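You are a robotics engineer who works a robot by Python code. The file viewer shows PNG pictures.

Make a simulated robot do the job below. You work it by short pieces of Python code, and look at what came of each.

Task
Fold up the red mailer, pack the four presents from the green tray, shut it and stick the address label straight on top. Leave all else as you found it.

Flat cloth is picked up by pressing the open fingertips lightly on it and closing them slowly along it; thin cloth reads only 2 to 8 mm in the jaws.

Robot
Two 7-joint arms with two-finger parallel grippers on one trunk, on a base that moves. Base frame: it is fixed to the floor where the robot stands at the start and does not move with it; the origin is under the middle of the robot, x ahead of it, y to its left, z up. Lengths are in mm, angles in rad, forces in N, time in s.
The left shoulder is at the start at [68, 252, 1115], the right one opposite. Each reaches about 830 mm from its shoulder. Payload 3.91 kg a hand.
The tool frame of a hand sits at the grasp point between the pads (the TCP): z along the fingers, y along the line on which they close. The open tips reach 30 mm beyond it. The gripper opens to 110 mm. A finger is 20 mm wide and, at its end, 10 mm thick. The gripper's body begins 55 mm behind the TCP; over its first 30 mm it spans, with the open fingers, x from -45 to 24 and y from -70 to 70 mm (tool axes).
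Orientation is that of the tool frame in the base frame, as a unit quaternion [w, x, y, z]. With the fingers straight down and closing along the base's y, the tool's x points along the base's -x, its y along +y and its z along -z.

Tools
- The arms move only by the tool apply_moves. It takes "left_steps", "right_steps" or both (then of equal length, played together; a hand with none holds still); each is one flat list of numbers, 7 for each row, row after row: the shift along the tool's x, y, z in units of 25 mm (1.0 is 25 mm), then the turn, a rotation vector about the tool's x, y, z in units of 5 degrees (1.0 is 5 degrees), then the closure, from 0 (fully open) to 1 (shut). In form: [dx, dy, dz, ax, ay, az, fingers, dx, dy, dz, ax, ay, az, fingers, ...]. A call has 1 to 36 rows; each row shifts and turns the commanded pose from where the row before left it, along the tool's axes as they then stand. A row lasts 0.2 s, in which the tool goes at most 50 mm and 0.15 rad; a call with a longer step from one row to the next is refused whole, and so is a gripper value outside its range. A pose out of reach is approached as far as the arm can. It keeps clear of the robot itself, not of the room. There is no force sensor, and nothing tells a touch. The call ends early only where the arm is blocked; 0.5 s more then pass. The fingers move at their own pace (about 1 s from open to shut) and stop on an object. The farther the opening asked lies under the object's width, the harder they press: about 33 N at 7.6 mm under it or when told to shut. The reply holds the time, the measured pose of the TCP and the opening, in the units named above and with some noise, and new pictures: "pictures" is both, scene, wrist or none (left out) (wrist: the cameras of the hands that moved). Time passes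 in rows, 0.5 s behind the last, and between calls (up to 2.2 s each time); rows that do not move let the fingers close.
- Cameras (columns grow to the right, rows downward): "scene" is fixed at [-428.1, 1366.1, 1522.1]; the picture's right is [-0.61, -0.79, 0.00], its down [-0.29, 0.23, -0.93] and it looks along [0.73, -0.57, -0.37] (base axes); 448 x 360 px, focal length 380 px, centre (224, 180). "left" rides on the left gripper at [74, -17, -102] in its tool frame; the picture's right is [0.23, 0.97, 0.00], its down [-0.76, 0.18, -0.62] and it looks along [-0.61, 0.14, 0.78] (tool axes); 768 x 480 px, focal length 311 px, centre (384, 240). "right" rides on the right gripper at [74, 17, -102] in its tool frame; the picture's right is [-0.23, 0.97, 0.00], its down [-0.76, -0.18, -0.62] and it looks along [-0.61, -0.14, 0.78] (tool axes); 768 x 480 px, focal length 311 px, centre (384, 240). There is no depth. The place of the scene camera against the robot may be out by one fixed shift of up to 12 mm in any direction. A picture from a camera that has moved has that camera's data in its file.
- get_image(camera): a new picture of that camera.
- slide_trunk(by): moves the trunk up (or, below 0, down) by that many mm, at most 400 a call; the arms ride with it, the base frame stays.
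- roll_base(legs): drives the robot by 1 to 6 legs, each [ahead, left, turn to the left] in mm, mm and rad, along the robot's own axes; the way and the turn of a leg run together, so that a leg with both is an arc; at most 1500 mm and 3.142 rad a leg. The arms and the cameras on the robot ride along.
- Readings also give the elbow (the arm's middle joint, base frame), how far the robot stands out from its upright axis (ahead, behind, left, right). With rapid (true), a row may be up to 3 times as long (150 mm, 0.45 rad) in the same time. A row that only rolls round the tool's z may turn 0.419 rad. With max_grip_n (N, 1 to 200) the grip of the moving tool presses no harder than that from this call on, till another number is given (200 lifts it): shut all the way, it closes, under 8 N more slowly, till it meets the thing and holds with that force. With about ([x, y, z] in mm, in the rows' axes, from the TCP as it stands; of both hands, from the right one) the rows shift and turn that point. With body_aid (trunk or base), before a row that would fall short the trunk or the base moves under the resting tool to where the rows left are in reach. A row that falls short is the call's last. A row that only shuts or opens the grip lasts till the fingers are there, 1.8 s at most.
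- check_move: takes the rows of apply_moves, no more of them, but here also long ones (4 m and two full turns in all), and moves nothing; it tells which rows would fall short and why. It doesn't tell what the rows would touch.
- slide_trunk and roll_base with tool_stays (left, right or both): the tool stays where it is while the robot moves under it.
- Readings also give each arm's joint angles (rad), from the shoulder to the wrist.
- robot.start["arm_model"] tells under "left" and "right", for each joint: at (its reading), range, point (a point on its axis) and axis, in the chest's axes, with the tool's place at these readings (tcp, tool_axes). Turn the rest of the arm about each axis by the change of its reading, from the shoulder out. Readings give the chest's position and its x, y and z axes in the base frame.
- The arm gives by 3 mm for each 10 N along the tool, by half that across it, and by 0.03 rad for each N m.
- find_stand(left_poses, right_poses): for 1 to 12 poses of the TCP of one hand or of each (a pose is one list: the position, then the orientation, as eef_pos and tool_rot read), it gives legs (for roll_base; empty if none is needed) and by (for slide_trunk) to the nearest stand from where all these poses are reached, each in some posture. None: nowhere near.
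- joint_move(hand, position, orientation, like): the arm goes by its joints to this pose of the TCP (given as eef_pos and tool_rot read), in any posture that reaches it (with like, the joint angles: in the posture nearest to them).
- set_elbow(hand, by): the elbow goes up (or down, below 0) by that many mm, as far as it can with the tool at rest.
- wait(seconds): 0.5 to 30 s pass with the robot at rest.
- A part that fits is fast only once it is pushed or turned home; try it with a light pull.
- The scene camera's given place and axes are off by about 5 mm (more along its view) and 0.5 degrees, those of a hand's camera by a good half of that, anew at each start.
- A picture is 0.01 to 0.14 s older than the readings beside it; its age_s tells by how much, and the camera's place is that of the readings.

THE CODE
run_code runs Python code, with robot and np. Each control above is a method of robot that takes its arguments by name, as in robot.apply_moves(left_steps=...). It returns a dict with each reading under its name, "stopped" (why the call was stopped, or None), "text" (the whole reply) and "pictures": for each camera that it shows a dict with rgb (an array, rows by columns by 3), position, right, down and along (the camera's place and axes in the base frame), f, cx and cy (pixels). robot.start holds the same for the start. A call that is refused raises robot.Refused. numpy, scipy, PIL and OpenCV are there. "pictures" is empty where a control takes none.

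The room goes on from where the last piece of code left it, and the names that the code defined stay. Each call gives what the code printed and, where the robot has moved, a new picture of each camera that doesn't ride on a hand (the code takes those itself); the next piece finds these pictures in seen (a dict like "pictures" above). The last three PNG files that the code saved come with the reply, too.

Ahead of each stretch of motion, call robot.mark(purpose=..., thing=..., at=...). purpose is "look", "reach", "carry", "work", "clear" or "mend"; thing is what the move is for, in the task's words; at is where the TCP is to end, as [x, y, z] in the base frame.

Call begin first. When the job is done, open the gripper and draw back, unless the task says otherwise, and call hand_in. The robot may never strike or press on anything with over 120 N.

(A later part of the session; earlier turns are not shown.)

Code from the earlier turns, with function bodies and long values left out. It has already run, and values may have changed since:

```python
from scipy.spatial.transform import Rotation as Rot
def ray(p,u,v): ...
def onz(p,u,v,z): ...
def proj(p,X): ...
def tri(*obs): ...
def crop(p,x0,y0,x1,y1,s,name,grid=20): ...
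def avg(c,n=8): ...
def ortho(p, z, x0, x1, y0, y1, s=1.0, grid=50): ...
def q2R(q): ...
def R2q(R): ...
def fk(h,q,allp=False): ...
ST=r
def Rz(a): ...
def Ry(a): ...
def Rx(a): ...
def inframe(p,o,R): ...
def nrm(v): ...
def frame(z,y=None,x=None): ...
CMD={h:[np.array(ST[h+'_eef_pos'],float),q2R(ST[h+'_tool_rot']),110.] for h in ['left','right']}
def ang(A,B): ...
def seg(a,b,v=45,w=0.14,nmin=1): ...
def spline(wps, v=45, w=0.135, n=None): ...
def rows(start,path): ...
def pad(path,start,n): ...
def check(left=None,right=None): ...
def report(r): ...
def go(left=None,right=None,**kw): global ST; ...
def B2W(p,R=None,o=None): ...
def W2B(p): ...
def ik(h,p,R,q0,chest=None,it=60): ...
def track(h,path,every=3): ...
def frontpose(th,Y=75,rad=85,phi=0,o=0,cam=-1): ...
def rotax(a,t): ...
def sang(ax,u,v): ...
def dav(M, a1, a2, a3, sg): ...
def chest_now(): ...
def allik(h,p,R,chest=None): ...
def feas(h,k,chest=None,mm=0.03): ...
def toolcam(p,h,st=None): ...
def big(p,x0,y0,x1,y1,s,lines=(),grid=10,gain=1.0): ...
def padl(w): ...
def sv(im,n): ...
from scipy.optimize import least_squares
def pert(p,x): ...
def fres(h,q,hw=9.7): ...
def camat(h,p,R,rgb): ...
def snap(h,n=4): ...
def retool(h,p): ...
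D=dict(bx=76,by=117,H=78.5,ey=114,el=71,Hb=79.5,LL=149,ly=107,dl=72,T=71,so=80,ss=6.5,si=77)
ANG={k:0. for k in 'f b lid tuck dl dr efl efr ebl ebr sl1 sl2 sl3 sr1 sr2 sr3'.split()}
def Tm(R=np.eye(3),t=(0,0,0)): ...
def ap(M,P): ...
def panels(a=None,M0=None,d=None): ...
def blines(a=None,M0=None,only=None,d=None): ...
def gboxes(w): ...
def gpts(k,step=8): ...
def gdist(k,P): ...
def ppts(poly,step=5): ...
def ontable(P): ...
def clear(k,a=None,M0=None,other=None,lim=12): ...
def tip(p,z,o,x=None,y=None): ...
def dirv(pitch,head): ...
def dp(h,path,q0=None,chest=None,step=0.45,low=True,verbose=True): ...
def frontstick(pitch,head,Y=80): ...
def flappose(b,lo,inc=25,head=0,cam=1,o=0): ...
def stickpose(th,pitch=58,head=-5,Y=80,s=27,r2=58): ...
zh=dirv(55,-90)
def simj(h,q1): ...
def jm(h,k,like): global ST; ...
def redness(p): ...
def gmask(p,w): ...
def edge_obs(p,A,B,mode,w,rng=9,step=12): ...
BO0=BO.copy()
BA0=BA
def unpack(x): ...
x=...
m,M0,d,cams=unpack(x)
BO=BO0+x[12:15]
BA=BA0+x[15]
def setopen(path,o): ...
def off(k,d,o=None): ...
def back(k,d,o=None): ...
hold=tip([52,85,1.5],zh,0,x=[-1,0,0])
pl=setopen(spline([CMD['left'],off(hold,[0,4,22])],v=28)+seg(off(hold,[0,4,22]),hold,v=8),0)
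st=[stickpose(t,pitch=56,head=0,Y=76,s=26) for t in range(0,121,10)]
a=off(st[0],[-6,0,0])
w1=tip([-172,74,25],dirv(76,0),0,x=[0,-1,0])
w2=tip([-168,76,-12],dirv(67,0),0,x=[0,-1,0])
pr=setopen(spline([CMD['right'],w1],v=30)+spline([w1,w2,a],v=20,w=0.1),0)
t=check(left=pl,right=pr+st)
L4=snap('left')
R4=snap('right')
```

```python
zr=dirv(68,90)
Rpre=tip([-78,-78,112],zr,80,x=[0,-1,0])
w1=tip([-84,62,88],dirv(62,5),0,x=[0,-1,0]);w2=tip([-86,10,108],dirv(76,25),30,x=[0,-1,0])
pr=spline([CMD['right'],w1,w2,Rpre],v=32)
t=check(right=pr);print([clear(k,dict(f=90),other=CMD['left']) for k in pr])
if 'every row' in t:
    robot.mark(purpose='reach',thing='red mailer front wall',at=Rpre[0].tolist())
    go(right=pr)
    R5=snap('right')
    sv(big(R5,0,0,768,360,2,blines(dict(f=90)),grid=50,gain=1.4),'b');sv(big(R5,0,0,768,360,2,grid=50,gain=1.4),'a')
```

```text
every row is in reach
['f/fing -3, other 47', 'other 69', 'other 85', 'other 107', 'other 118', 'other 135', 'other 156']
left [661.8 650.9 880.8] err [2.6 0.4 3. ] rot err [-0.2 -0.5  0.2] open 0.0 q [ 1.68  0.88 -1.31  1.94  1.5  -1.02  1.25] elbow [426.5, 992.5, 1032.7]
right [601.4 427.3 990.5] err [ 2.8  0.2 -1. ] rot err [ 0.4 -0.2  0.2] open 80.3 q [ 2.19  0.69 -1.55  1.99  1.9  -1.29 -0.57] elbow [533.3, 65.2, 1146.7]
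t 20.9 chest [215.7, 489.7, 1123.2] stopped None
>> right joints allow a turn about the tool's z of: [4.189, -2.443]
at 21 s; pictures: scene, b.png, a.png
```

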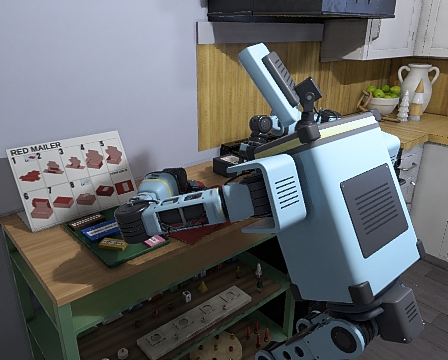

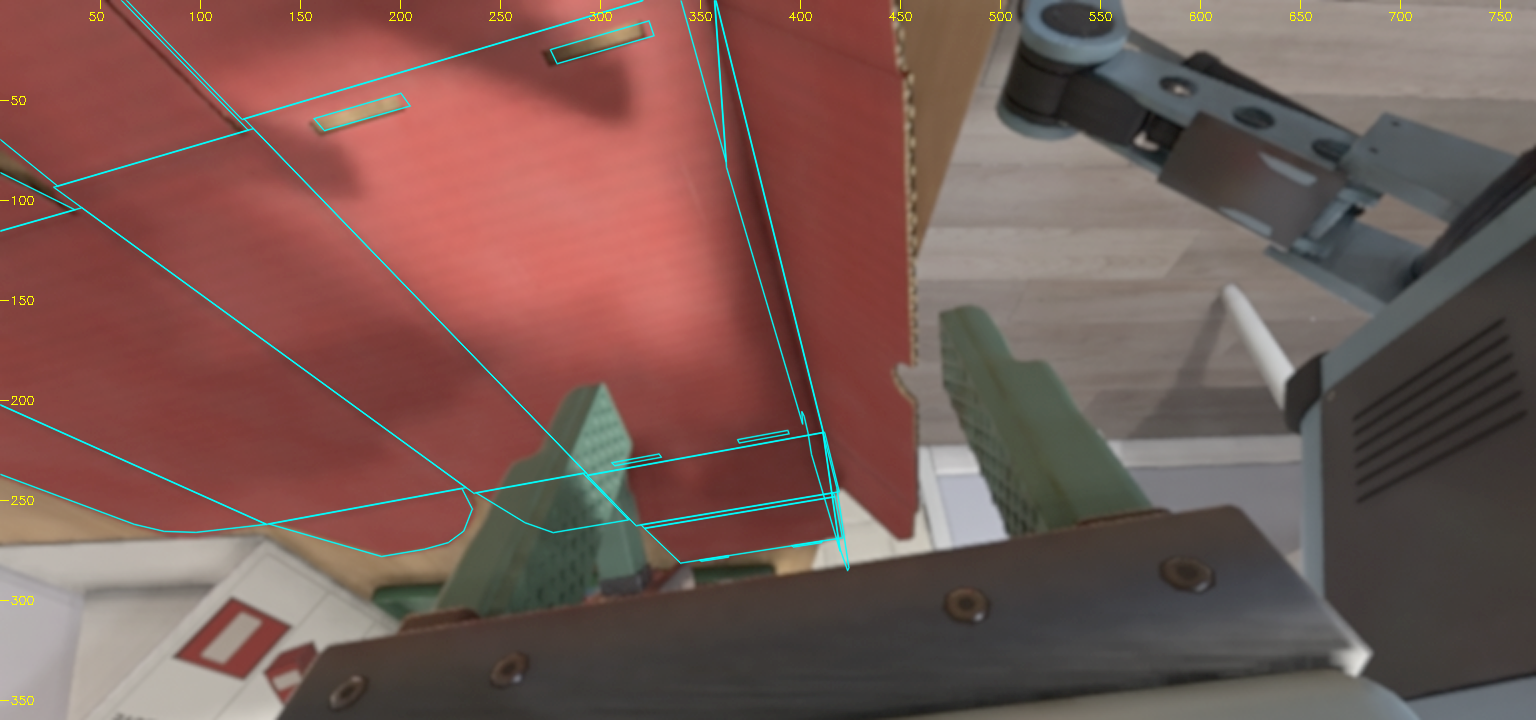

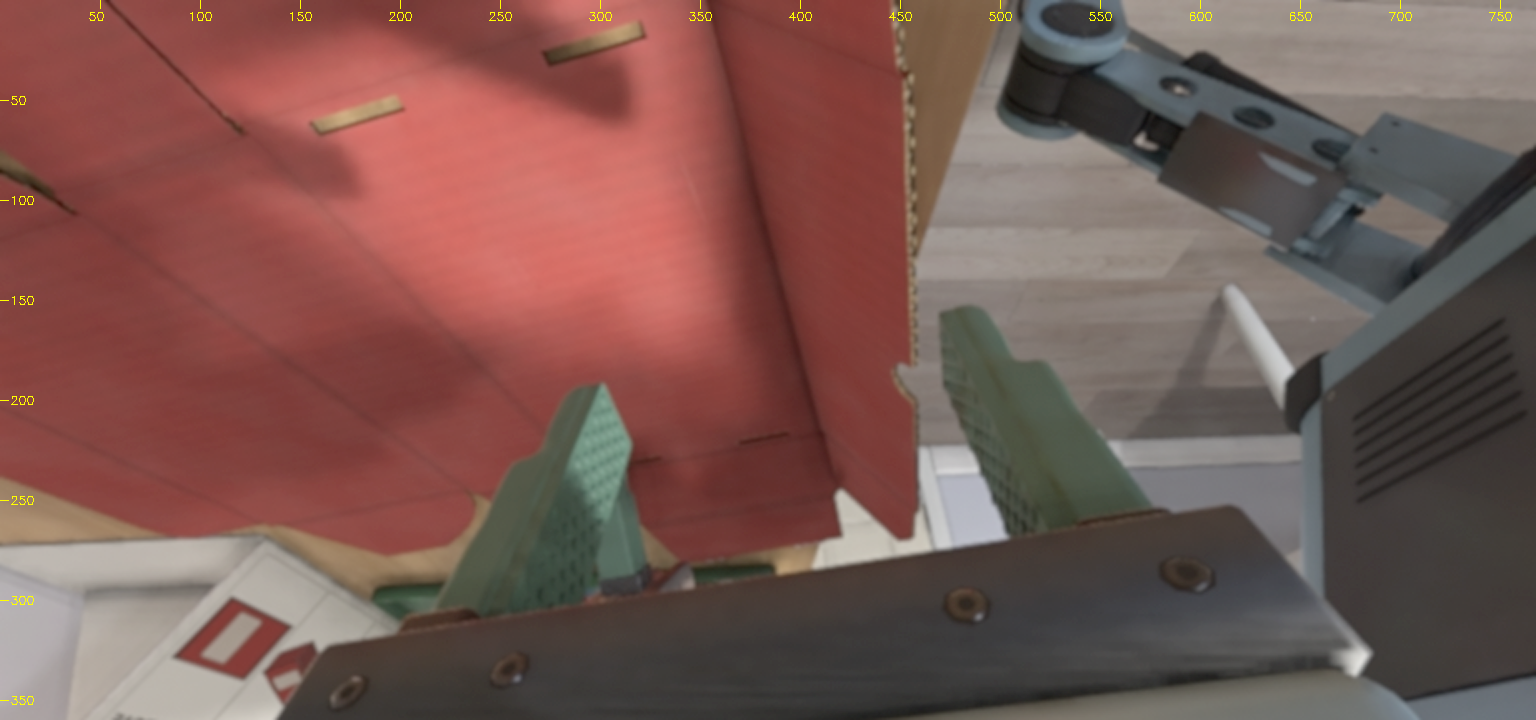

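```python
def fitpts(obs,free,a0=None,pose=True,prior=2.0):
    # obs: (cam,panel,local xy,(u,v)) ; free: hinge names
    a0={**ANG,**(a0 or {})}
    def mk(x):
        a=dict(a0);a.update({k:x[3+i] for i,k in enumerate(free)});return a,Tm(Rz(BA+x[2]),BO+Rz(BA)@[x[0],x[1],0])
    def res(x):
        a,M0=mk(x);_,F=panels(a,M0);r=[]
        for c,n,xy,uv in obs: r+=list(proj(c,ap(F[n],[xy[0],xy[1],0]))-uv)
        return np.r_[r,x[:3]/(np.array([prior,prior,prior/3]) if pose else 1e-3)]
    s=least_squares(res,np.r_[0,0,0,[a0[k] for k in free]],loss='soft_l1');print('shift',s.x[:3].round(1),{k:round(float(s.x[3+i]),1) for i,k in enumerate(free)},'res',s.fun[:-3].round(1));return mk(s.x)
H=D['H']
a,M0=fitpts([(R5,'base',(25,-111),(201,51.5)),(R5,'base',(56,-111),(157,63.5)),(R5,'base',(-56,-111),(321,15)),(R5,'base',(-25,-111),(272,29)),(R5,'base',(76,-116),(121,66)),
  (R5,'f',(-H,-115),(452,37)),(R5,'f',(-H,-11),(456,184)),(R5,'f',(-H,11),(457,200))],['f'],dict(f=70),prior=5)
sv(big(R5,0,0,768,360,2,blines(a,M0),grid=50,gain=1.4),'b')
```

```text
shift [ 1.5 -0.1  0.8] {'f': 55.7} res [-2.2 -0.1 -0.6  1.  -0.6 -1.  -0.1 -0.   1.9 -0.7  0.2  0.7  1.1  0.4
  0.7  1.7]
at 21 s; pictures: b.png
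```

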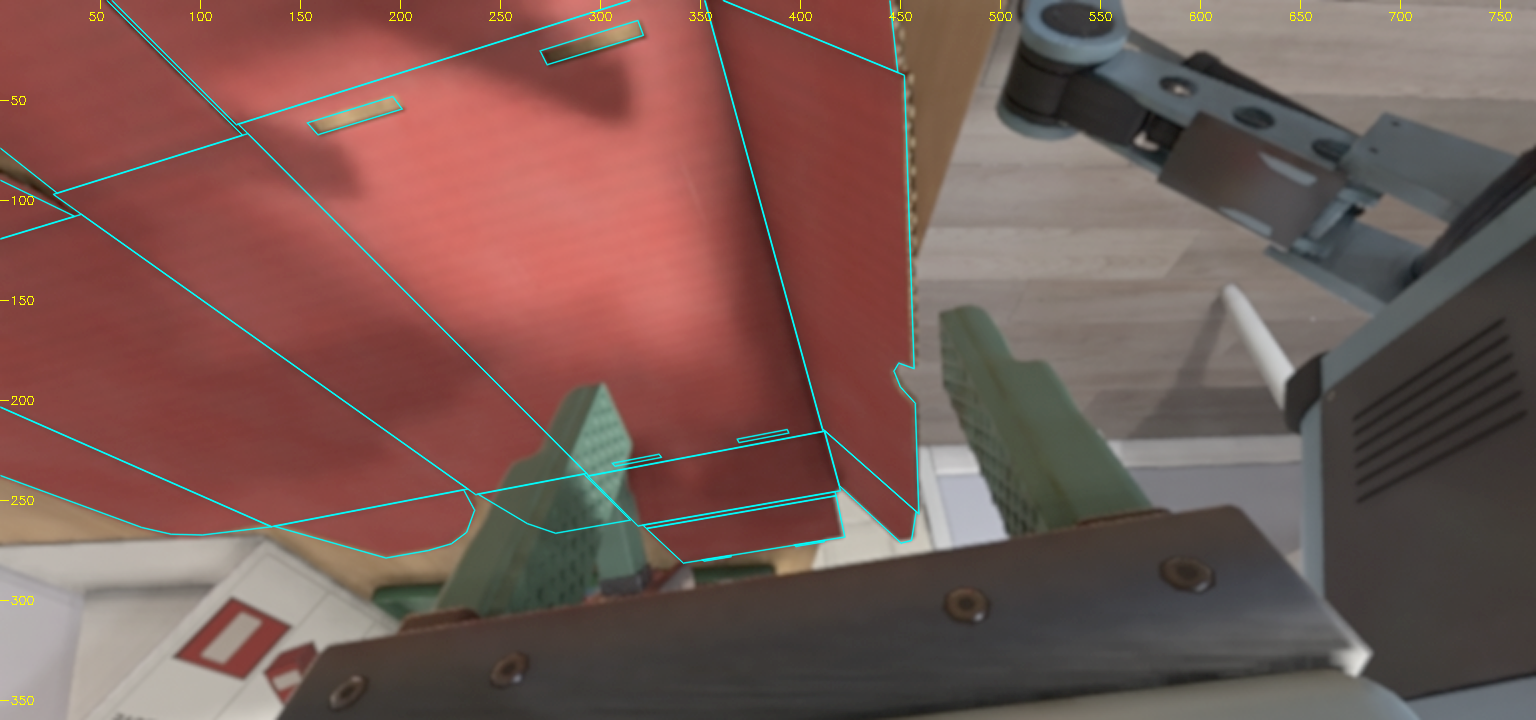

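```python
BO=BO+Rz(BA)@[1.2,0,0];BA+=0.3
Rr=frame(zr,x=[0,-1,0]);print(Rr.round(2))
def frontpush(th,r=54,o=80,Y=-50):
    t=np.radians(th);e=np.array([-np.cos(t),0,np.sin(t)]);n=np.array([np.sin(t),0,np.cos(t)])
    c=np.array([-76,Y,-0.8])+r*e-0.8*n      # lowest corner of the outer pad
    if th<90: c=np.array([-76-79*np.cos(t)-1,Y,r*np.sin(t)])
    c=c+[o/2,0,0]-10*Rr[:,0]*np.sign(-Rr[2,0])*(1 if th>100 else 0.5)
    return B2W(c-30*Rr[:,2],Rr,o)
p0=frontpush(50)
pr=spline([CMD['right'],off(p0,[0,-10,35]),p0],v=25)+[frontpush(t) for t in (62,75,90,103,116,128,140)]
t=check(right=pr+[frontpush(150),frontpush(160)])
for k,a in zip(pr[-8:],(56,62,75,90,103,116,128,140)): print(a,W2B(k[0]).round(),clear(k,dict(f=a),other=CMD['left']))
print(clear(frontpush(160),dict(f=160),other=CMD['left']),clear(CMD['left'],dict(f=160)))
```

```text
[[ 0.   -1.    0.  ]
 [-0.93  0.    0.37]
 [-0.37 -0.   -0.93]]
every row is in reach
56 [-88. -57.  71.] f/fing 7, other 124
62 [-74. -57.  77.] f/fing 1, other 121
75 [-57. -57.  82.] f/fing 1, other 119
90 [-37. -57.  83.] f/fing 1, other 118
103 [-25. -52.  84.] f/fing 0, other 114
116 [-13. -52.  80.] f/fing 0, other 113
128 [ -3. -52.  74.] f/fing 0, other 111
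140 [  5. -52.  66.] f/fing 0, other 109
f/fing 0, other 107 base/fing -3, table/f+ -3, table/f- 3
at 21 s; pictures: scene
```

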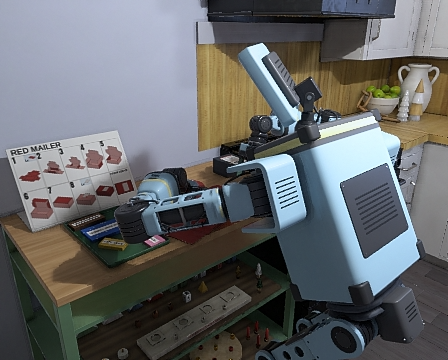

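```python
robot.mark(purpose='work',thing='red mailer front wall',at=frontpush(160)[0].tolist())
r=go(right=pr)
e=np.array(r['right_eef_pos'])-CMD['right'][0]
if np.linalg.norm(e)<5:
    r=go(right=[frontpush(150),frontpush(160)])
R6=snap('right');sv(big(R6,0,0,768,360,2,blines(dict(f=160)),grid=50,gain=1.4),'a')
```

```text
left [661.7 650.6 880.8] err [2.5 0.1 3. ] rot err [-0.2 -0.5  0.1] open 0.0 q [ 1.67  0.87 -1.31  1.93  1.49 -1.02  1.25] elbow [425.2, 990.9, 1029.9]
right [665.1 488.2 920. ] err [-1.1 -1.6  2.2] rot err [0.1 0.6 0.1] open 81.1 q [ 2.05  0.44 -1.61  1.64  1.81 -1.23 -0.7 ] elbow [567.0, 142.1, 1108.8]
t 23.5 chest [213.9, 487.2, 1125.6] stopped None
>> right joints allow a turn about the tool's z of: [4.189, -2.269]
left [661.5 650.5 880.9] err [2.3 0.  3.1] rot err [ 0.1 -0.7  0.2] open 0.0 q [ 1.67  0.87 -1.31  1.93  1.49 -1.01  1.25] elbow [425.2, 990.9, 1029.9]
right [672.8 492.3 911.2] err [-2.4 -0.7  9.5] rot err [-0.2  1.8  0.1] open 81.7 q [ 2.03  0.42 -1.61  1.57  1.82 -1.24 -0.74] elbow [566.1, 150.7, 1103.8]
t 24.4 chest [214.2, 487.2, 1125.2] stopped None
>> right joints allow a turn about the tool's z of: [4.189, -2.269]
at 25 s; pictures: scene, a.png
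```

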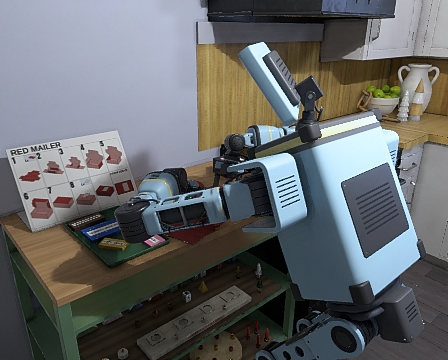

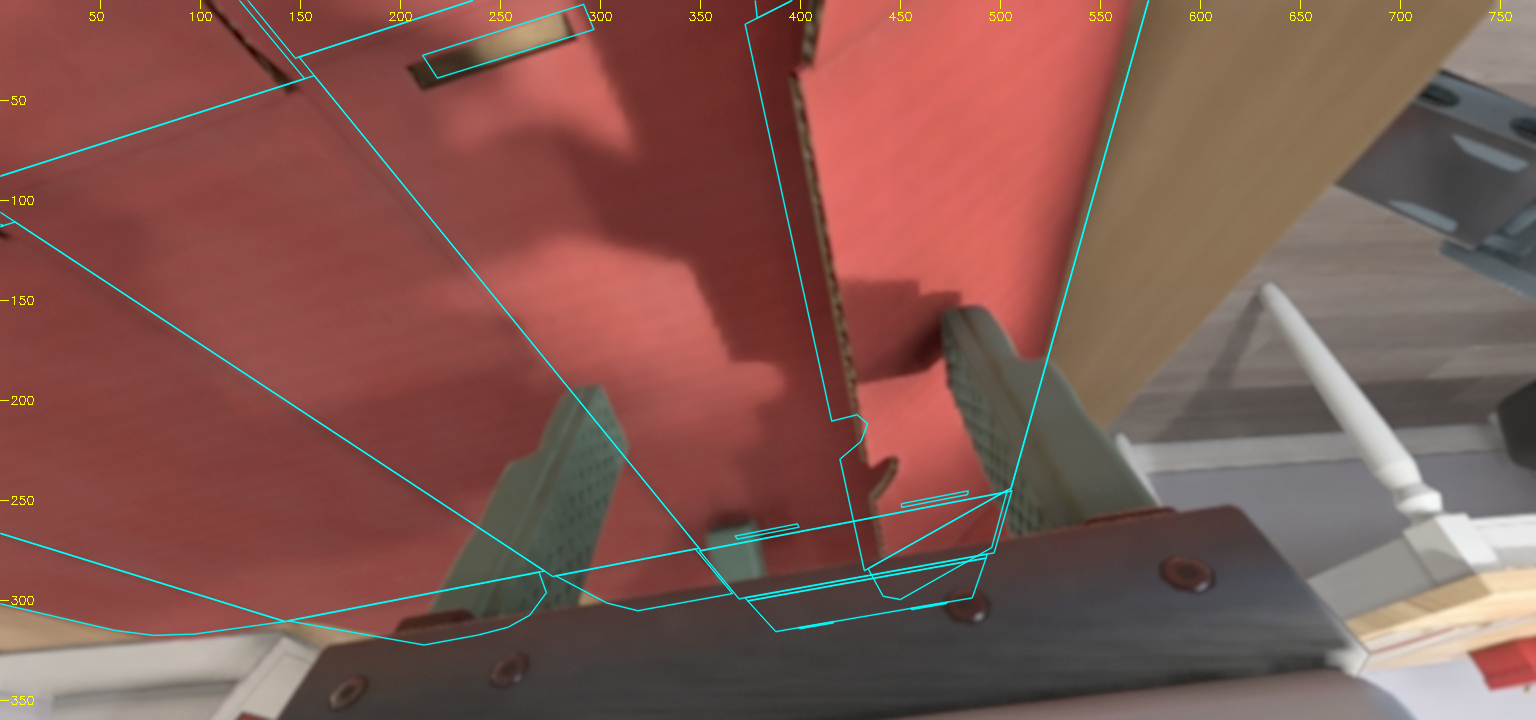

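```python
a,M0=fitpts([(R6,'base',(56,-111),(207,39)),(R6,'base',(25,-111),(286,13)),(R6,'base',(76,-116),(147,46)),(R6,'f',(-H,-115),(397,37)),(R6,'f',(-H,-11),(433,236)),(R6,'f',(-H,11),(437,252))],['f'],dict(f=150),prior=4)
Rpin=tip([-76,-52,42],zr,80,x=[0,-1,0])
pr=spline([CMD['right'],frontpush(135),frontpush(100,r=52),Rpin],v=24)
print(len(pr))
robot.mark(purpose='reach',thing='red mailer front wall',at=Rpin[0].tolist())
go(right=pr)
R7=snap('right');sv(big(R7,0,0,768,360,2,blines(dict(f=80)),grid=50,gain=1.4),'a')
```

```text
shift [ 1.9 -0.2  1.1] {'f': 145.7} res [-0.2  0.1 -1.9 -0.1  1.4 -4.3  0.   2.2  0.6 -2.1 -0.1 -0.6]
5
left [661.6 650.5 880.7] err [2.4 0.  2.9] rot err [-0.4 -0.4  0.2] open 0.0 q [ 1.68  0.87 -1.31  1.94  1.5  -1.02  1.25] elbow [427.1, 991.8, 1029.7]
right [595.1 452.6 921.8] err [1.5 0.1 0.3] rot err [-0.1 -0.2 -0. ] open 80.4 q [ 2.08  0.62 -1.63  2.    1.74 -1.18 -0.52] elbow [545.3, 86.1, 1114.0]
t 26.1 chest [216.7, 489.1, 1123.5] stopped None
>> right joints allow a turn about the tool's z of: [4.189, -2.443]
at 26 s; pictures: scene, a.png
```

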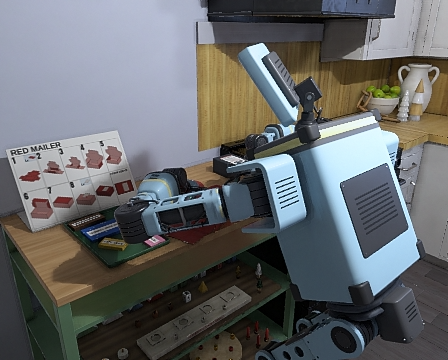

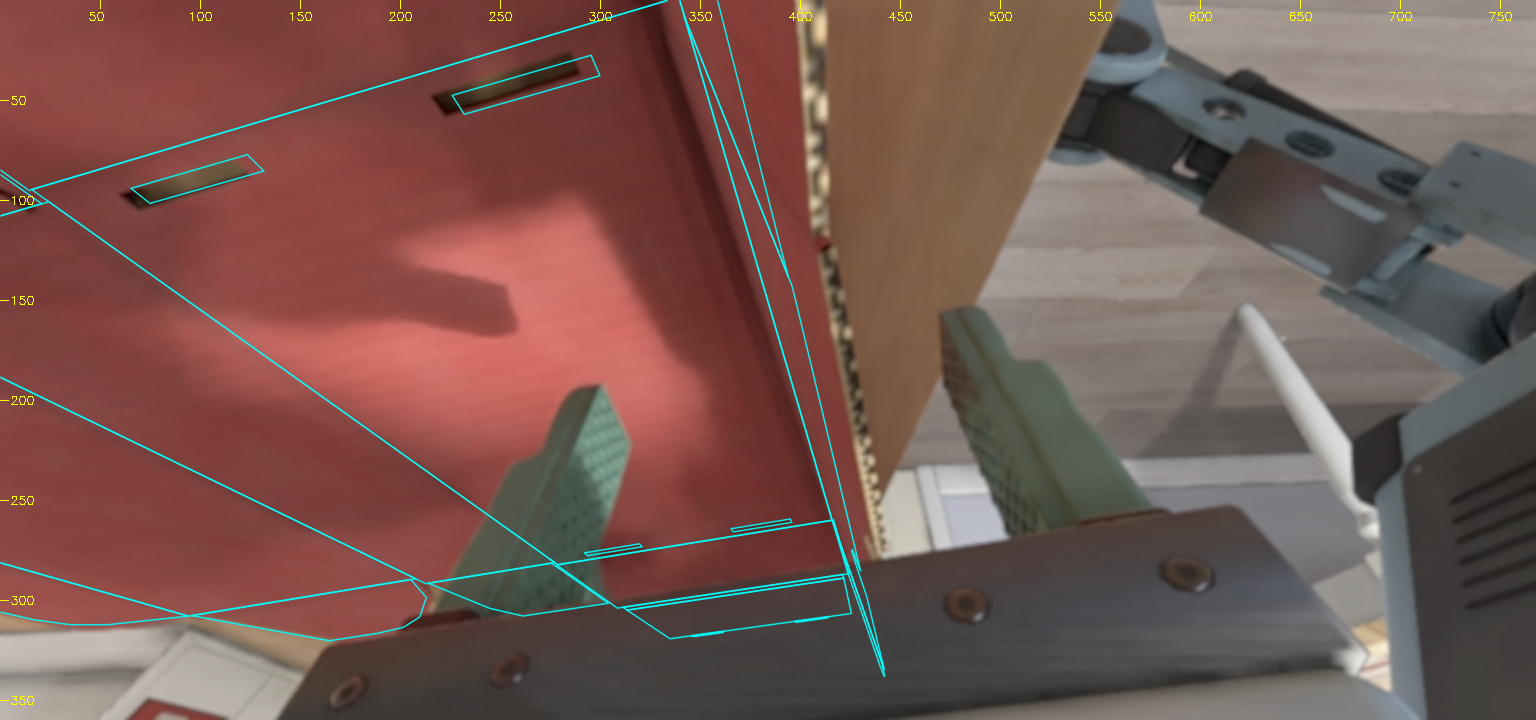

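```python
a,M0=fitpts([(R7,'base',(56,-111),(65,100)),(R7,'base',(25,-111),(126,82)),(R7,'base',(-25,-111),(219,52)),(R7,'base',(-56,-111),(288,31)),(R7,'f',(-H,-115),(406,122)),(R7,'f',(-H,-45),(431,267))],['f'],dict(f=75),prior=4)
sv(big(R7,0,0,768,360,2,blines(a,M0),grid=50,gain=1.4),'a')
print(W2B(R7['tcp']),W2B(CMD['right'][0]))
```

```text
shift [ 1.4 -0.8  1. ] {'f': 75.2} res [ -0.1   0.1  -5.2   0.6   1.1  -0.4   0.1  -0.6  -0.3   7.4   1.5 -14.9]
[-77.60084242 -63.97927481  70.30150269] [-76.         -63.2381978   69.81551564]
at 26 s; pictures: a.png
```

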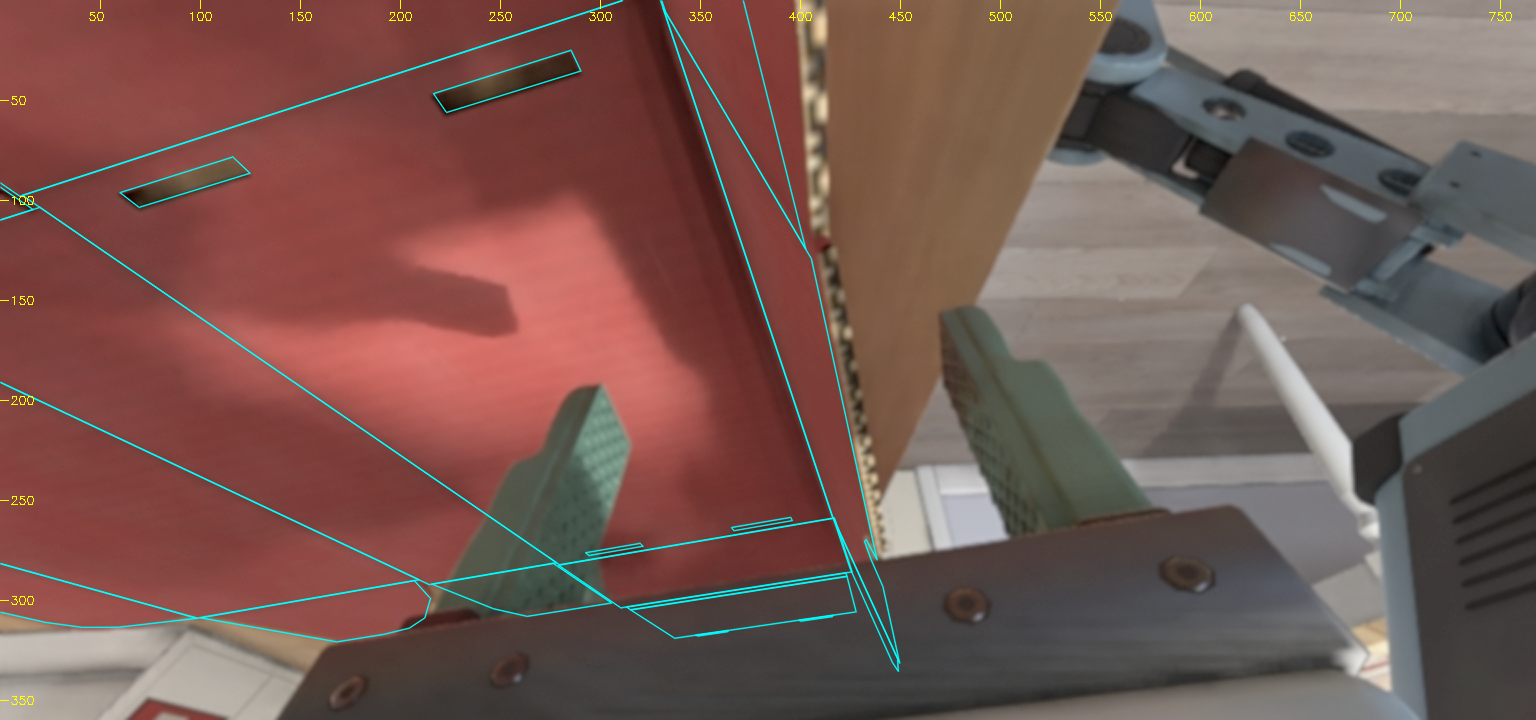

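```python
BO=BO+Rz(BA)@[2.2,-0.5,0];BA+=0.8
Rpin=tip([-76.8,-52,42],zr,0,x=[0,-1,0])
def Mroll(a,Y=-200): return Tm(Rz(BA),BO)@Tm(t=(0,Y,0))@Tm(Rx(a))@Tm(t=(0,-Y,0))
def carry(k,M,M0=None):
    M0=Tm(Rz(BA),BO) if M0 is None else M0
    A=M@np.linalg.inv(M0);return [ap(A,k[0]),A[:3,:3]@k[1],k[2]]
def flappose(b,lo,M0=None,inc=18,o=0,u=98,v=46):
    _,F=panels(dict(b=b,lid=lo-b,dl=inc),M0);M=F['dl']
    R=M[:3,:3]@frame([0,-1,0],x=[-1,0,0])
    return [ap(M,[u,v,-0.8])-30*R[:,2],R,o]
M10=Mroll(10);g=flappose(0,0,M10,o=70)
Lpre=[g[0]+Rz(BA)@[0,48,4],g[1],70]
w1=off(CMD['left'],[25,20,42],20)
pl=spline([CMD['left'],w1,Lpre],v=36)
pr=[Rpin]*(len(pl)-1)+[carry(Rpin,Mroll(a)) for a in (2,5,8,10)]
print(len(pl),W2B(Lpre[0]).round(),Lpre[0].round());t=check(left=pl,right=pr)
print([clear(k,dict(f=90)) for k in pl],clear(Lpre,dict(f=90),M10,lim=30))
fut=[flappose(b,min(b,90)) for b in range(15,144,8)]
dp('left',[Lpre,g]+fut,q0=np.array(ST['left_joint angles']));check(left=pl+[g]+fut)
print(clear(fut[-1],dict(f=90,b=143,lid=-53,dl=18),lim=40),'|',clear(Rpin,dict(f=90,b=143,lid=-53),lim=30))
```

```text
8 [253. 218.  92.] [810. 829. 944.]
every row is in reach
['', '', '', '', '', '', '', ''] 
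left jumps 0 min margin 0.11 at 18 psi 52..60 q0 [ 1.57  0.75 -0.8   1.    2.07 -1.31  0.29] qN [ 0.36  0.81  0.04  2.4   1.63 -0.56 -0.63] elb [ 445.  966. 1009.] [203. 983. 883.]
every row is in reach
dl/fing -1 | f/fing -1, lid/BODY 20, tuck/REAR 28, dr/BODY 20
at 26 s; pictures: scene
```

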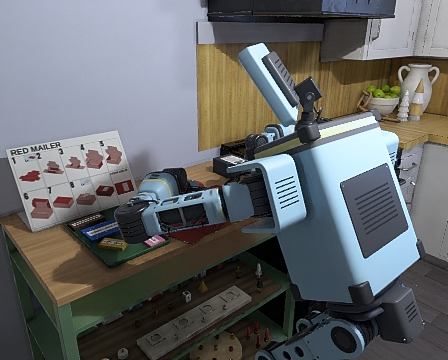

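```python
robot.mark(purpose='reach',thing='red mailer lid flap',at=Lpre[0].tolist())
go(left=pl,right=pr)
L8=snap('left');R8=snap('right')
sv(big(L8,0,0,768,360,2,blines(dict(f=90),M10),grid=50,gain=1.3),'a');sv(big(R8,0,0,768,360,2,blines(dict(f=90),M10),grid=50,gain=1.3),'b')
```

```text
left [807.1 830.4 943.7] err [-2.4  1.5 -0.3] rot err [ 0.2 -0.  -0. ] open 70.5 q [ 1.64  0.8  -0.96  1.01  2.18 -1.26  0.26] elbow [440.8, 976.6, 1022.1]
right [601.4 438.1 944.9] err [ 0.3 -0.3  0.7] rot err [-0.1 -0.3 -0.3] open 2.5 q [ 2.05  0.73 -1.57  1.98  1.89 -1.12 -0.69] elbow [526.8, 53.0, 1106.2]
t 28.7 chest [216.4, 490.2, 1122.0] stopped None
>> left joints allow a turn about the tool's z of: [3.316, -2.967]
>> right joints allow a turn about the tool's z of: [4.363, -2.269]
at 29 s; pictures: scene, a.png, b.png
```

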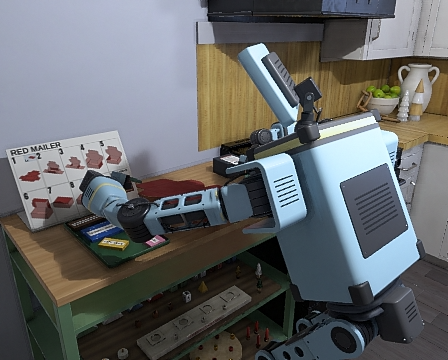

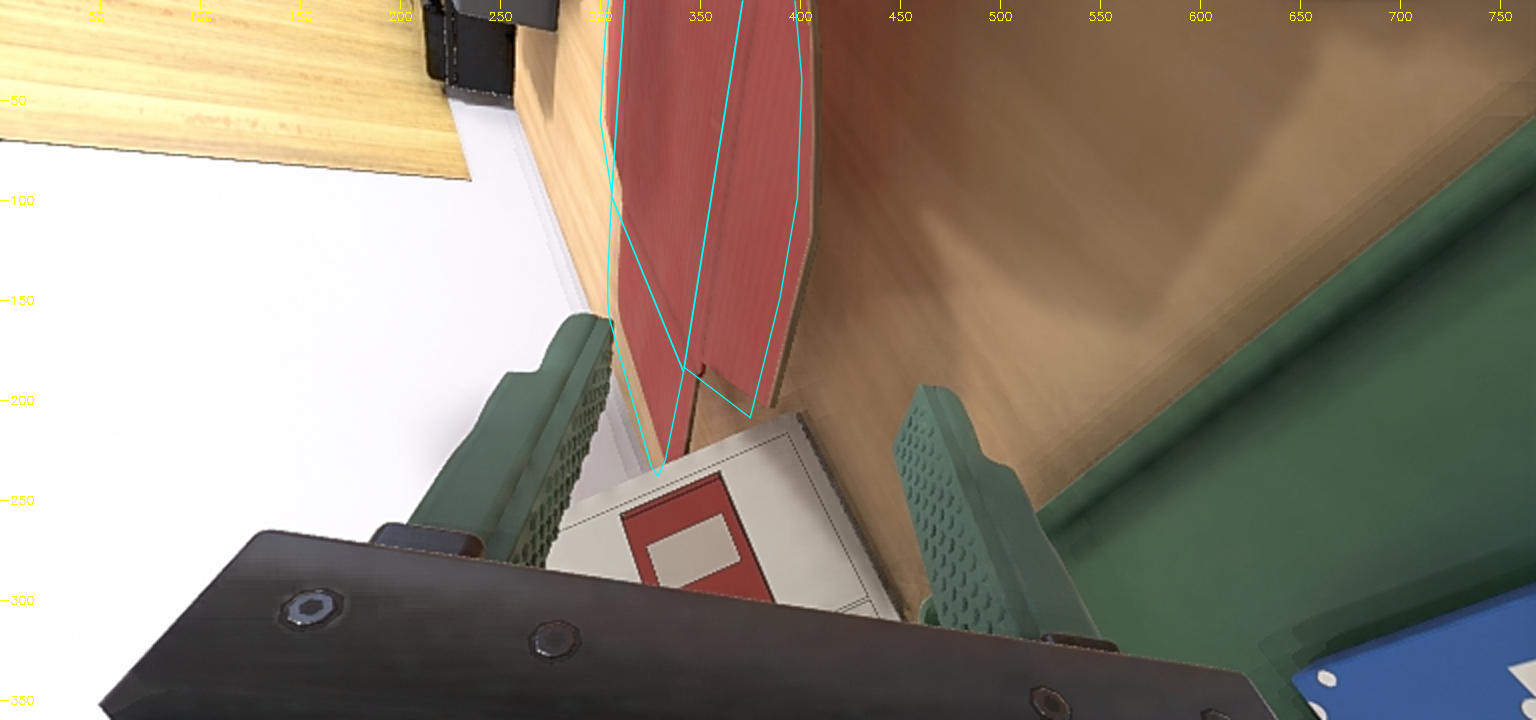

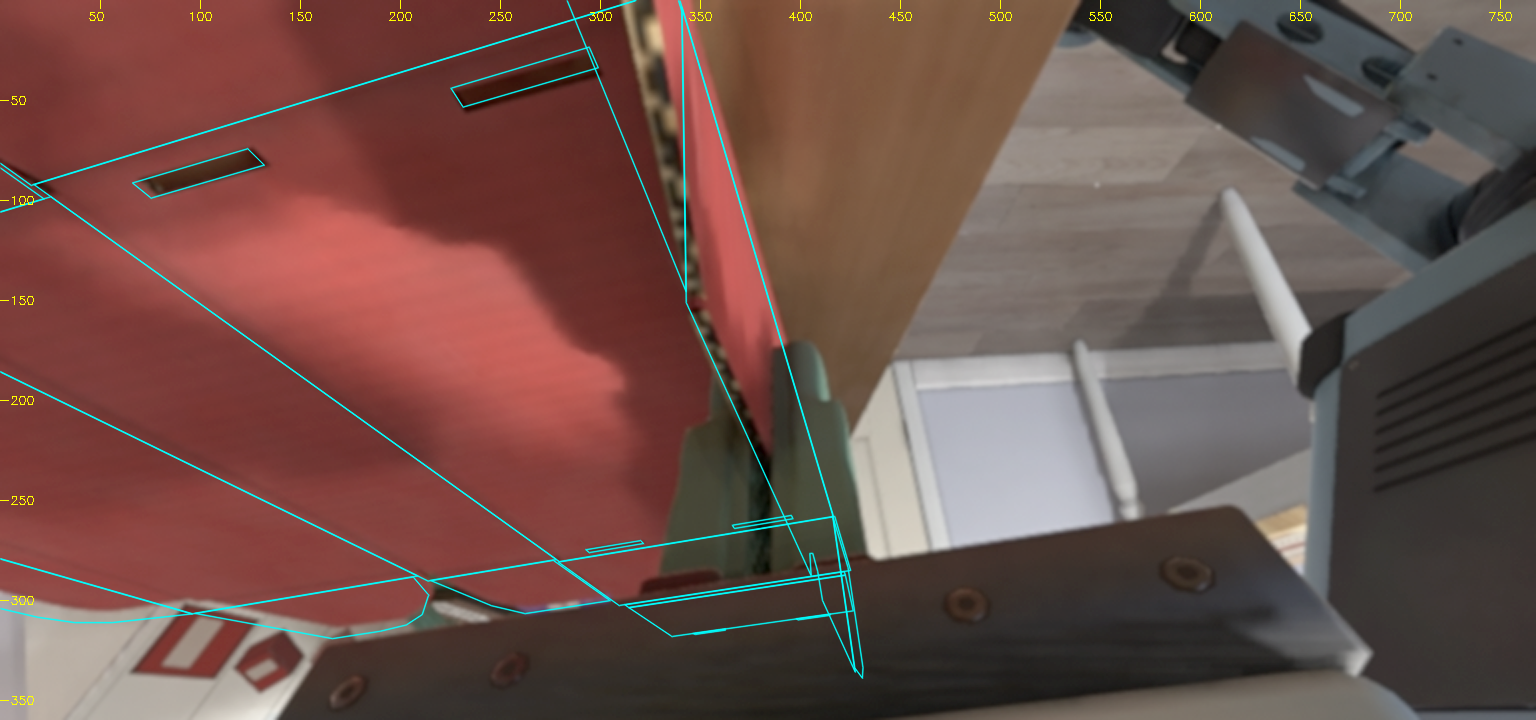

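```python
def fitgen(obs,free,a0,Mb,sig=(3,3,3,1,1,1),asig=15,lines=(),piv=(0,0,0)):
    a0={**ANG,**a0}
    def mk(x):
        a=dict(a0);a.update({k:a0[k]+x[6+i] for i,k in enumerate(free)});return a,Mb@Tm(t=piv)@Tm(Rot.from_rotvec(np.radians(x[3:6])).as_matrix(),x[:3])@Tm(t=-np.array(piv))
    def res(x):
        a,M0=mk(x);_,F=panels(a,M0);r=[]
        for c,n,xy,uv in obs: r+=list(proj(c,ap(F[n],[xy[0],xy[1],0]))-uv)
        for c,n,xa,xb,uv in lines:
            A,B=[ap(F[n],[k[0],k[1],0]) for k in (xa,xb)];o,dr=ray(c,*uv);nn=nrm(np.cross(A-o,B-o));r.append(310*float(nn@dr))
        return np.r_[np.array(r)/1.5,x[:6]/np.array(sig),x[6:]/asig]
    s=least_squares(res,np.zeros(6+len(free)),loss='soft_l1');a,M=mk(s.x)
    print('pose',s.x[:6].round(1),{k:round(float(a[k]),1) for k in free},'res',(1.5*s.fun[:-6-len(free)]).round(1));return a,M
a8,M8=fitgen([(L8,'dl',(122,72),(386,203)),(L8,'dl',(148,0),(351,184)),(L8,'lid',(150,-107),(310,95)),(R8,'base',(56,-111),(71,95)),(R8,'base',(25,-111),(128,79)),(R8,'base',(-25,-111),(229,50))],
  ['b','lid','dl'],dict(f=90),M10,sig=(2,2,1,1,2,.7),asig=3,lines=[(L8,'dl',(85,72),(122,72),(397,158)),(L8,'dl',(3,0),(148,0),(380,10))],piv=(-76,-52,0))
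sv(big(L8,200,0,560,280,4,blines(a8,M8),grid=20,gain=1.3),'a')
_,F=panels(a8,M8);_,F0=panels(dict(f=90),M10)
print(W2B(ap(F['dl'],[98,46,0])),W2B(ap(F0['dl'],[98,46,0])),W2B(L8['tcp'])-W2B(CMD['left'][0]))
```

```text
pose [-0.8 -0.3  0.5 -0.8  0.2 -0. ] {'b': -1.6, 'lid': 0.8, 'dl': 1.4} res [-0.6  4.4  0.5 -1.2 -0.4  2.9 -0.1  0.3  0.3 -0.4  0.5 -0.9  0.7 -0.8]
[252.30386549 148.01555255  55.00057914] [253.05977472 147.47721101  61.26960748] [0.09173131 2.63356662 0.46431699]
at 29 s; pictures: a.png
```

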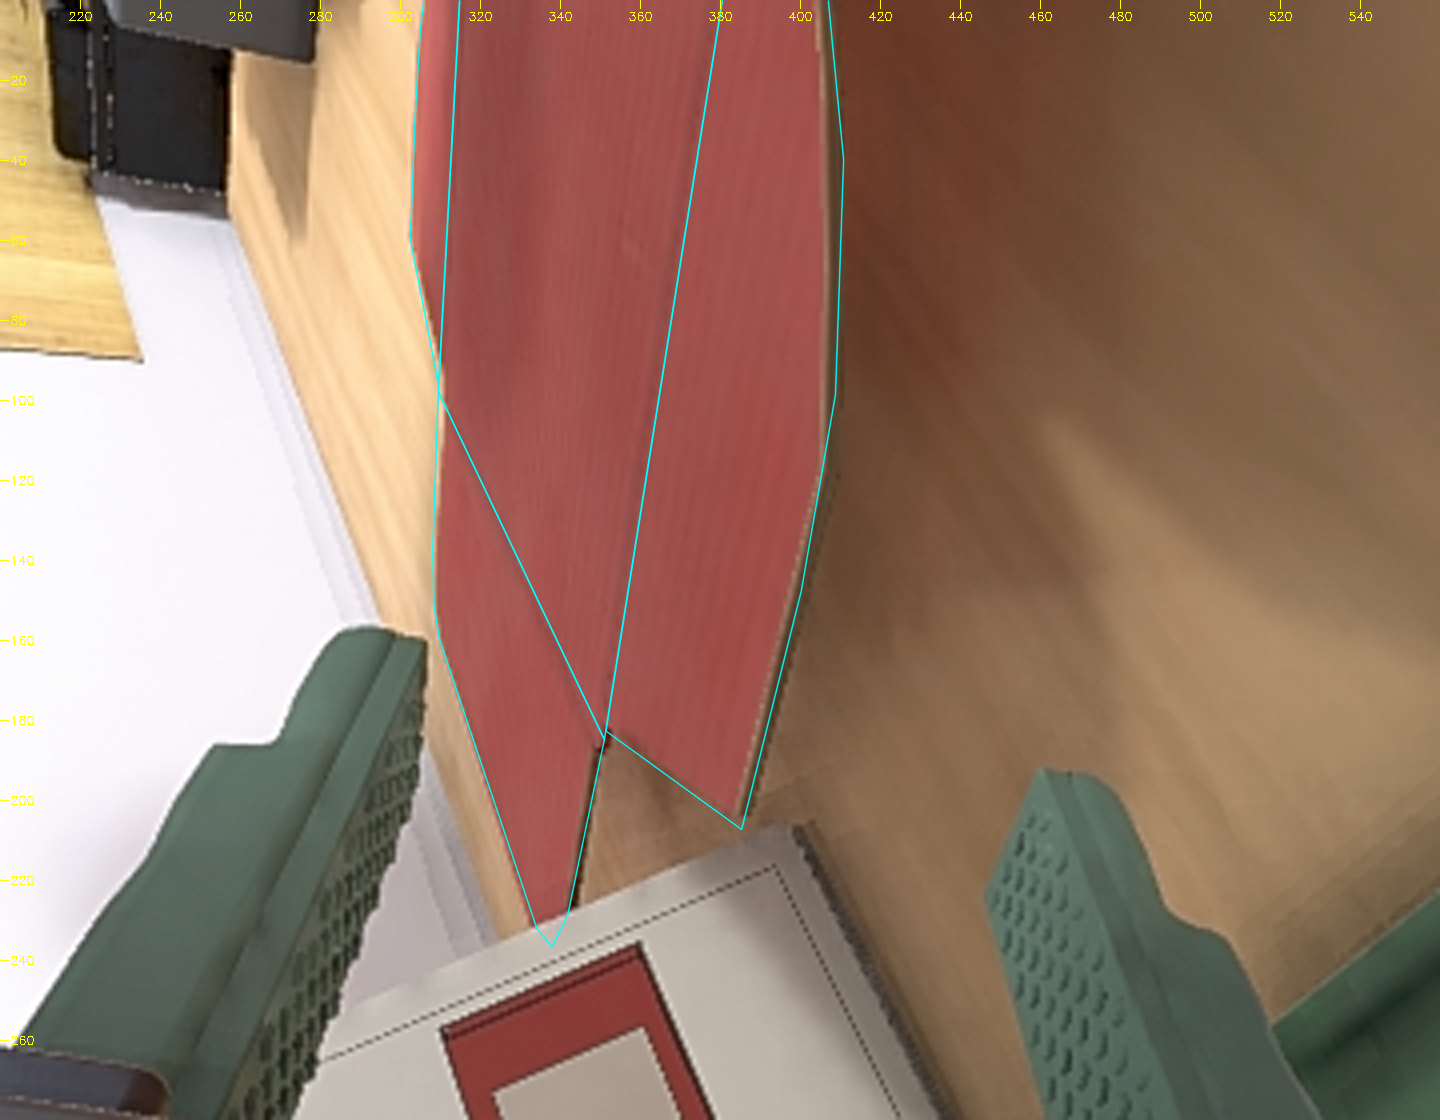

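```python
g=flappose(0,0,M10,o=62)
pl=seg(CMD['left'],g,v=20)+[[g[0],g[1],0]]*4
robot.mark(purpose='reach',thing='red mailer lid flap',at=g[0].tolist())
go(left=pl)
bs=[4,9,15,22,29,36,44,52,60,68,76,84,90];rs=[9,7.5,5.5,3.5,1.5,0]+[0]*7
pl=[off(flappose(b,b,Mroll(r)),[0,0,1.5*min(1,b/40)]) for b,r in zip(bs,rs)];pr=[carry(Rpin,Mroll(r)) for r in rs]
t=check(left=pl,right=pr)
if 'every row' in t and ST['left_opening']>1:
    robot.mark(purpose='work',thing='red mailer back wall',at=pl[-1][0].tolist())
    go(left=pl,right=pr)
L9=snap('left');R9=snap('right');a9=dict(f=90,b=90,dl=18)
sv(big(L9,0,0,768,360,2,blines(a9),grid=50,gain=1.3),'a');sv(big(R9,0,0,768,360,2,blines(a9),grid=50,gain=1.3),'b')
```

```text
left [825.1 784.3 939.8] err [-0.9  0.5 -0.2] rot err [-0.1 -0.1 -0.1] open 1.8 q [ 1.64  0.71 -0.96  1.01  2.13 -1.2   0.31] elbow [456.8, 958.0, 1016.5]
right [601.8 437.8 945.2] err [ 0.7 -0.6  1. ] rot err [ 0.3  0.2 -0.4] open 2.5 q [ 2.05  0.73 -1.56  1.98  1.9  -1.12 -0.69] elbow [526.9, 56.6, 1105.9]
t 31.1 chest [216.5, 490.2, 1122.0] stopped None
>> left joints allow a turn about the tool's z of: [3.316, -2.793]
every row is in reach
left [ 632.4  724.6 1032.1] err [-2.9  0.2  2.1] rot err [-0.1 -0.8  0.5] open 1.9 q [ 0.74  1.17 -0.34  2.24  2.09 -0.26 -0.87] elbow [262.1, 1051.4, 988.6]
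right [595.4 448.9 921.5] err [-0.8 -2.9 -0. ] rot err [0.2 0.3 0. ] open 2.5 q [ 2.08  0.62 -1.64  1.98  1.76 -1.18 -0.55] elbow [543.1, 82.8, 1116.6]
t 34.1 chest [214.8, 488.9, 1124.4] stopped None
>> left joints allow a turn about the tool's z of: [2.443, -4.538]
>> right joints allow a turn about the tool's z of: [4.189, -2.443]
at 34 s; pictures: scene, a.png, b.png
```

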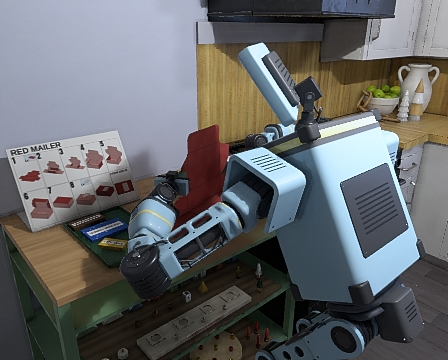

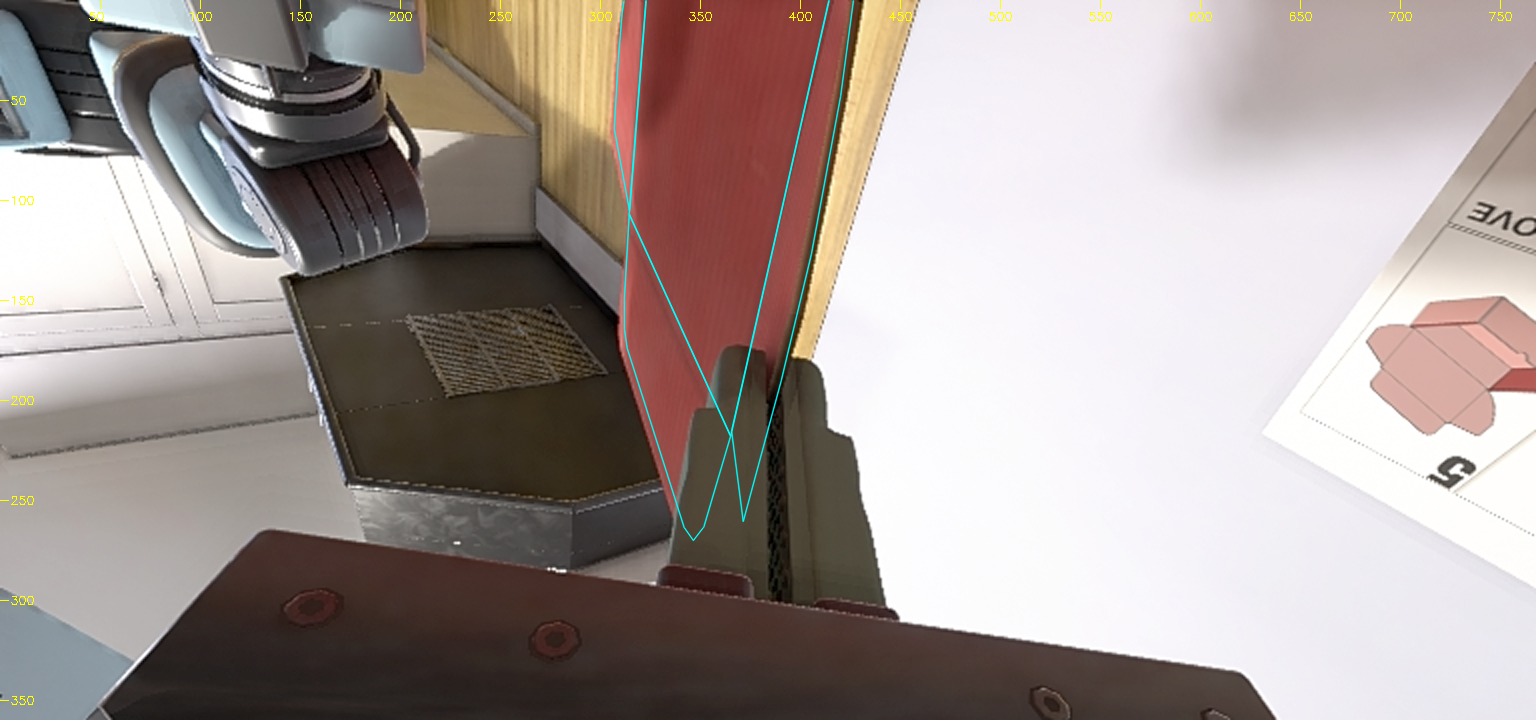

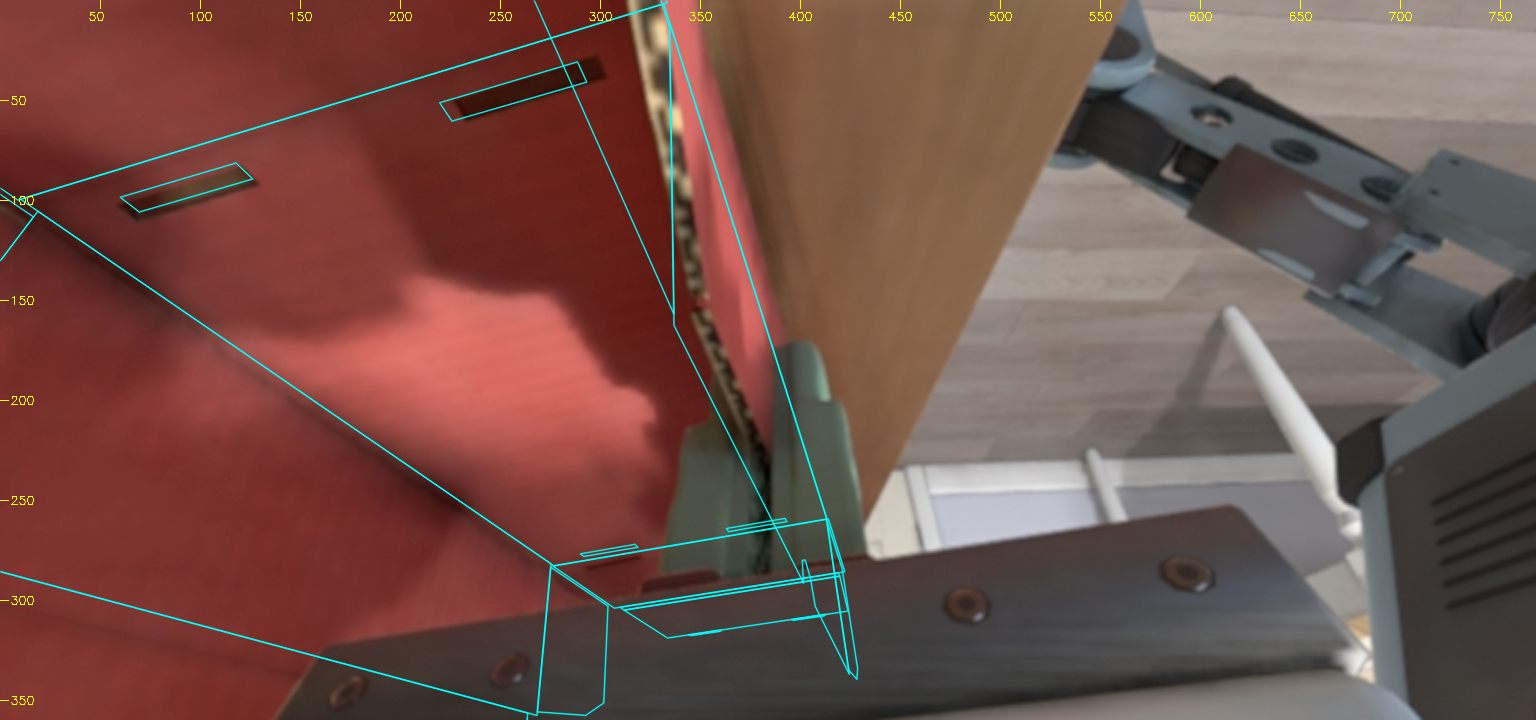

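```python
def M0now(): return Tm(Rz(BA),BO)
sv(big(R9,0,60,400,360,3.5,blines(a9),grid=20,gain=1.6),'b')
a,M=fitgen([(R9,'base',(56,-111),(66,106)),(R9,'base',(25,-111),(126,88)),(R9,'base',(-25,-111),(231,56)),(R9,'base',(-56,-111),(301,33)),(R9,'base',(76,-116),(14,109))],['b'],a9,M0now(),sig=(3,3,1,1,3,1),asig=4,
   lines=[(R9,'lid',(0,-107),(0,107),(70,315)),(R9,'lid',(0,-107),(0,107),(150,335)),(R9,'b',(0,-107),(0,107),(215,240))],piv=(-76,-52,0))
pl=[flappose(b,90) for b in (97,104,111)]
robot.mark(purpose='work',thing='red mailer back wall',at=pl[-1][0].tolist())
go(left=pl)
R10=snap('right');sv(big(R10,0,0,768,400,2,blines(dict(f=90,b=111,lid=-21,dl=18)),grid=50,gain=1.5),'a')
```

```text
pose [-4.3 -0.5  0.1 -0.7 -2.2 -0.2] {'b': 87.7} res [-0.4  0.4 -0.  -0.3 -0.2 -0.7 -0.1  0.6  0.8 -0.1 -0.2  0.8 -1.9]
left [ 607.5  717.3 1026. ] err [-1.3  2.6  2.7] rot err [ 0.1 -1.6  1.1] open 2.2 q [ 0.61  1.21 -0.27  2.33  2.09 -0.18 -0.9 ] elbow [246.8, 1052.2, 994.3]
right [595.1 448.6 921.6] err [-1.1 -3.2  0.1] rot err [0.  0.6 0.5] open 2.5 q [ 2.08  0.62 -1.64  1.98  1.77 -1.18 -0.57] elbow [543.4, 84.2, 1117.8]
t 35.1 chest [214.9, 488.8, 1124.4] stopped None
>> left joints allow a turn about the tool's z of: [2.443, -4.538]
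at 35 s; pictures: scene, b.png, a.png
```

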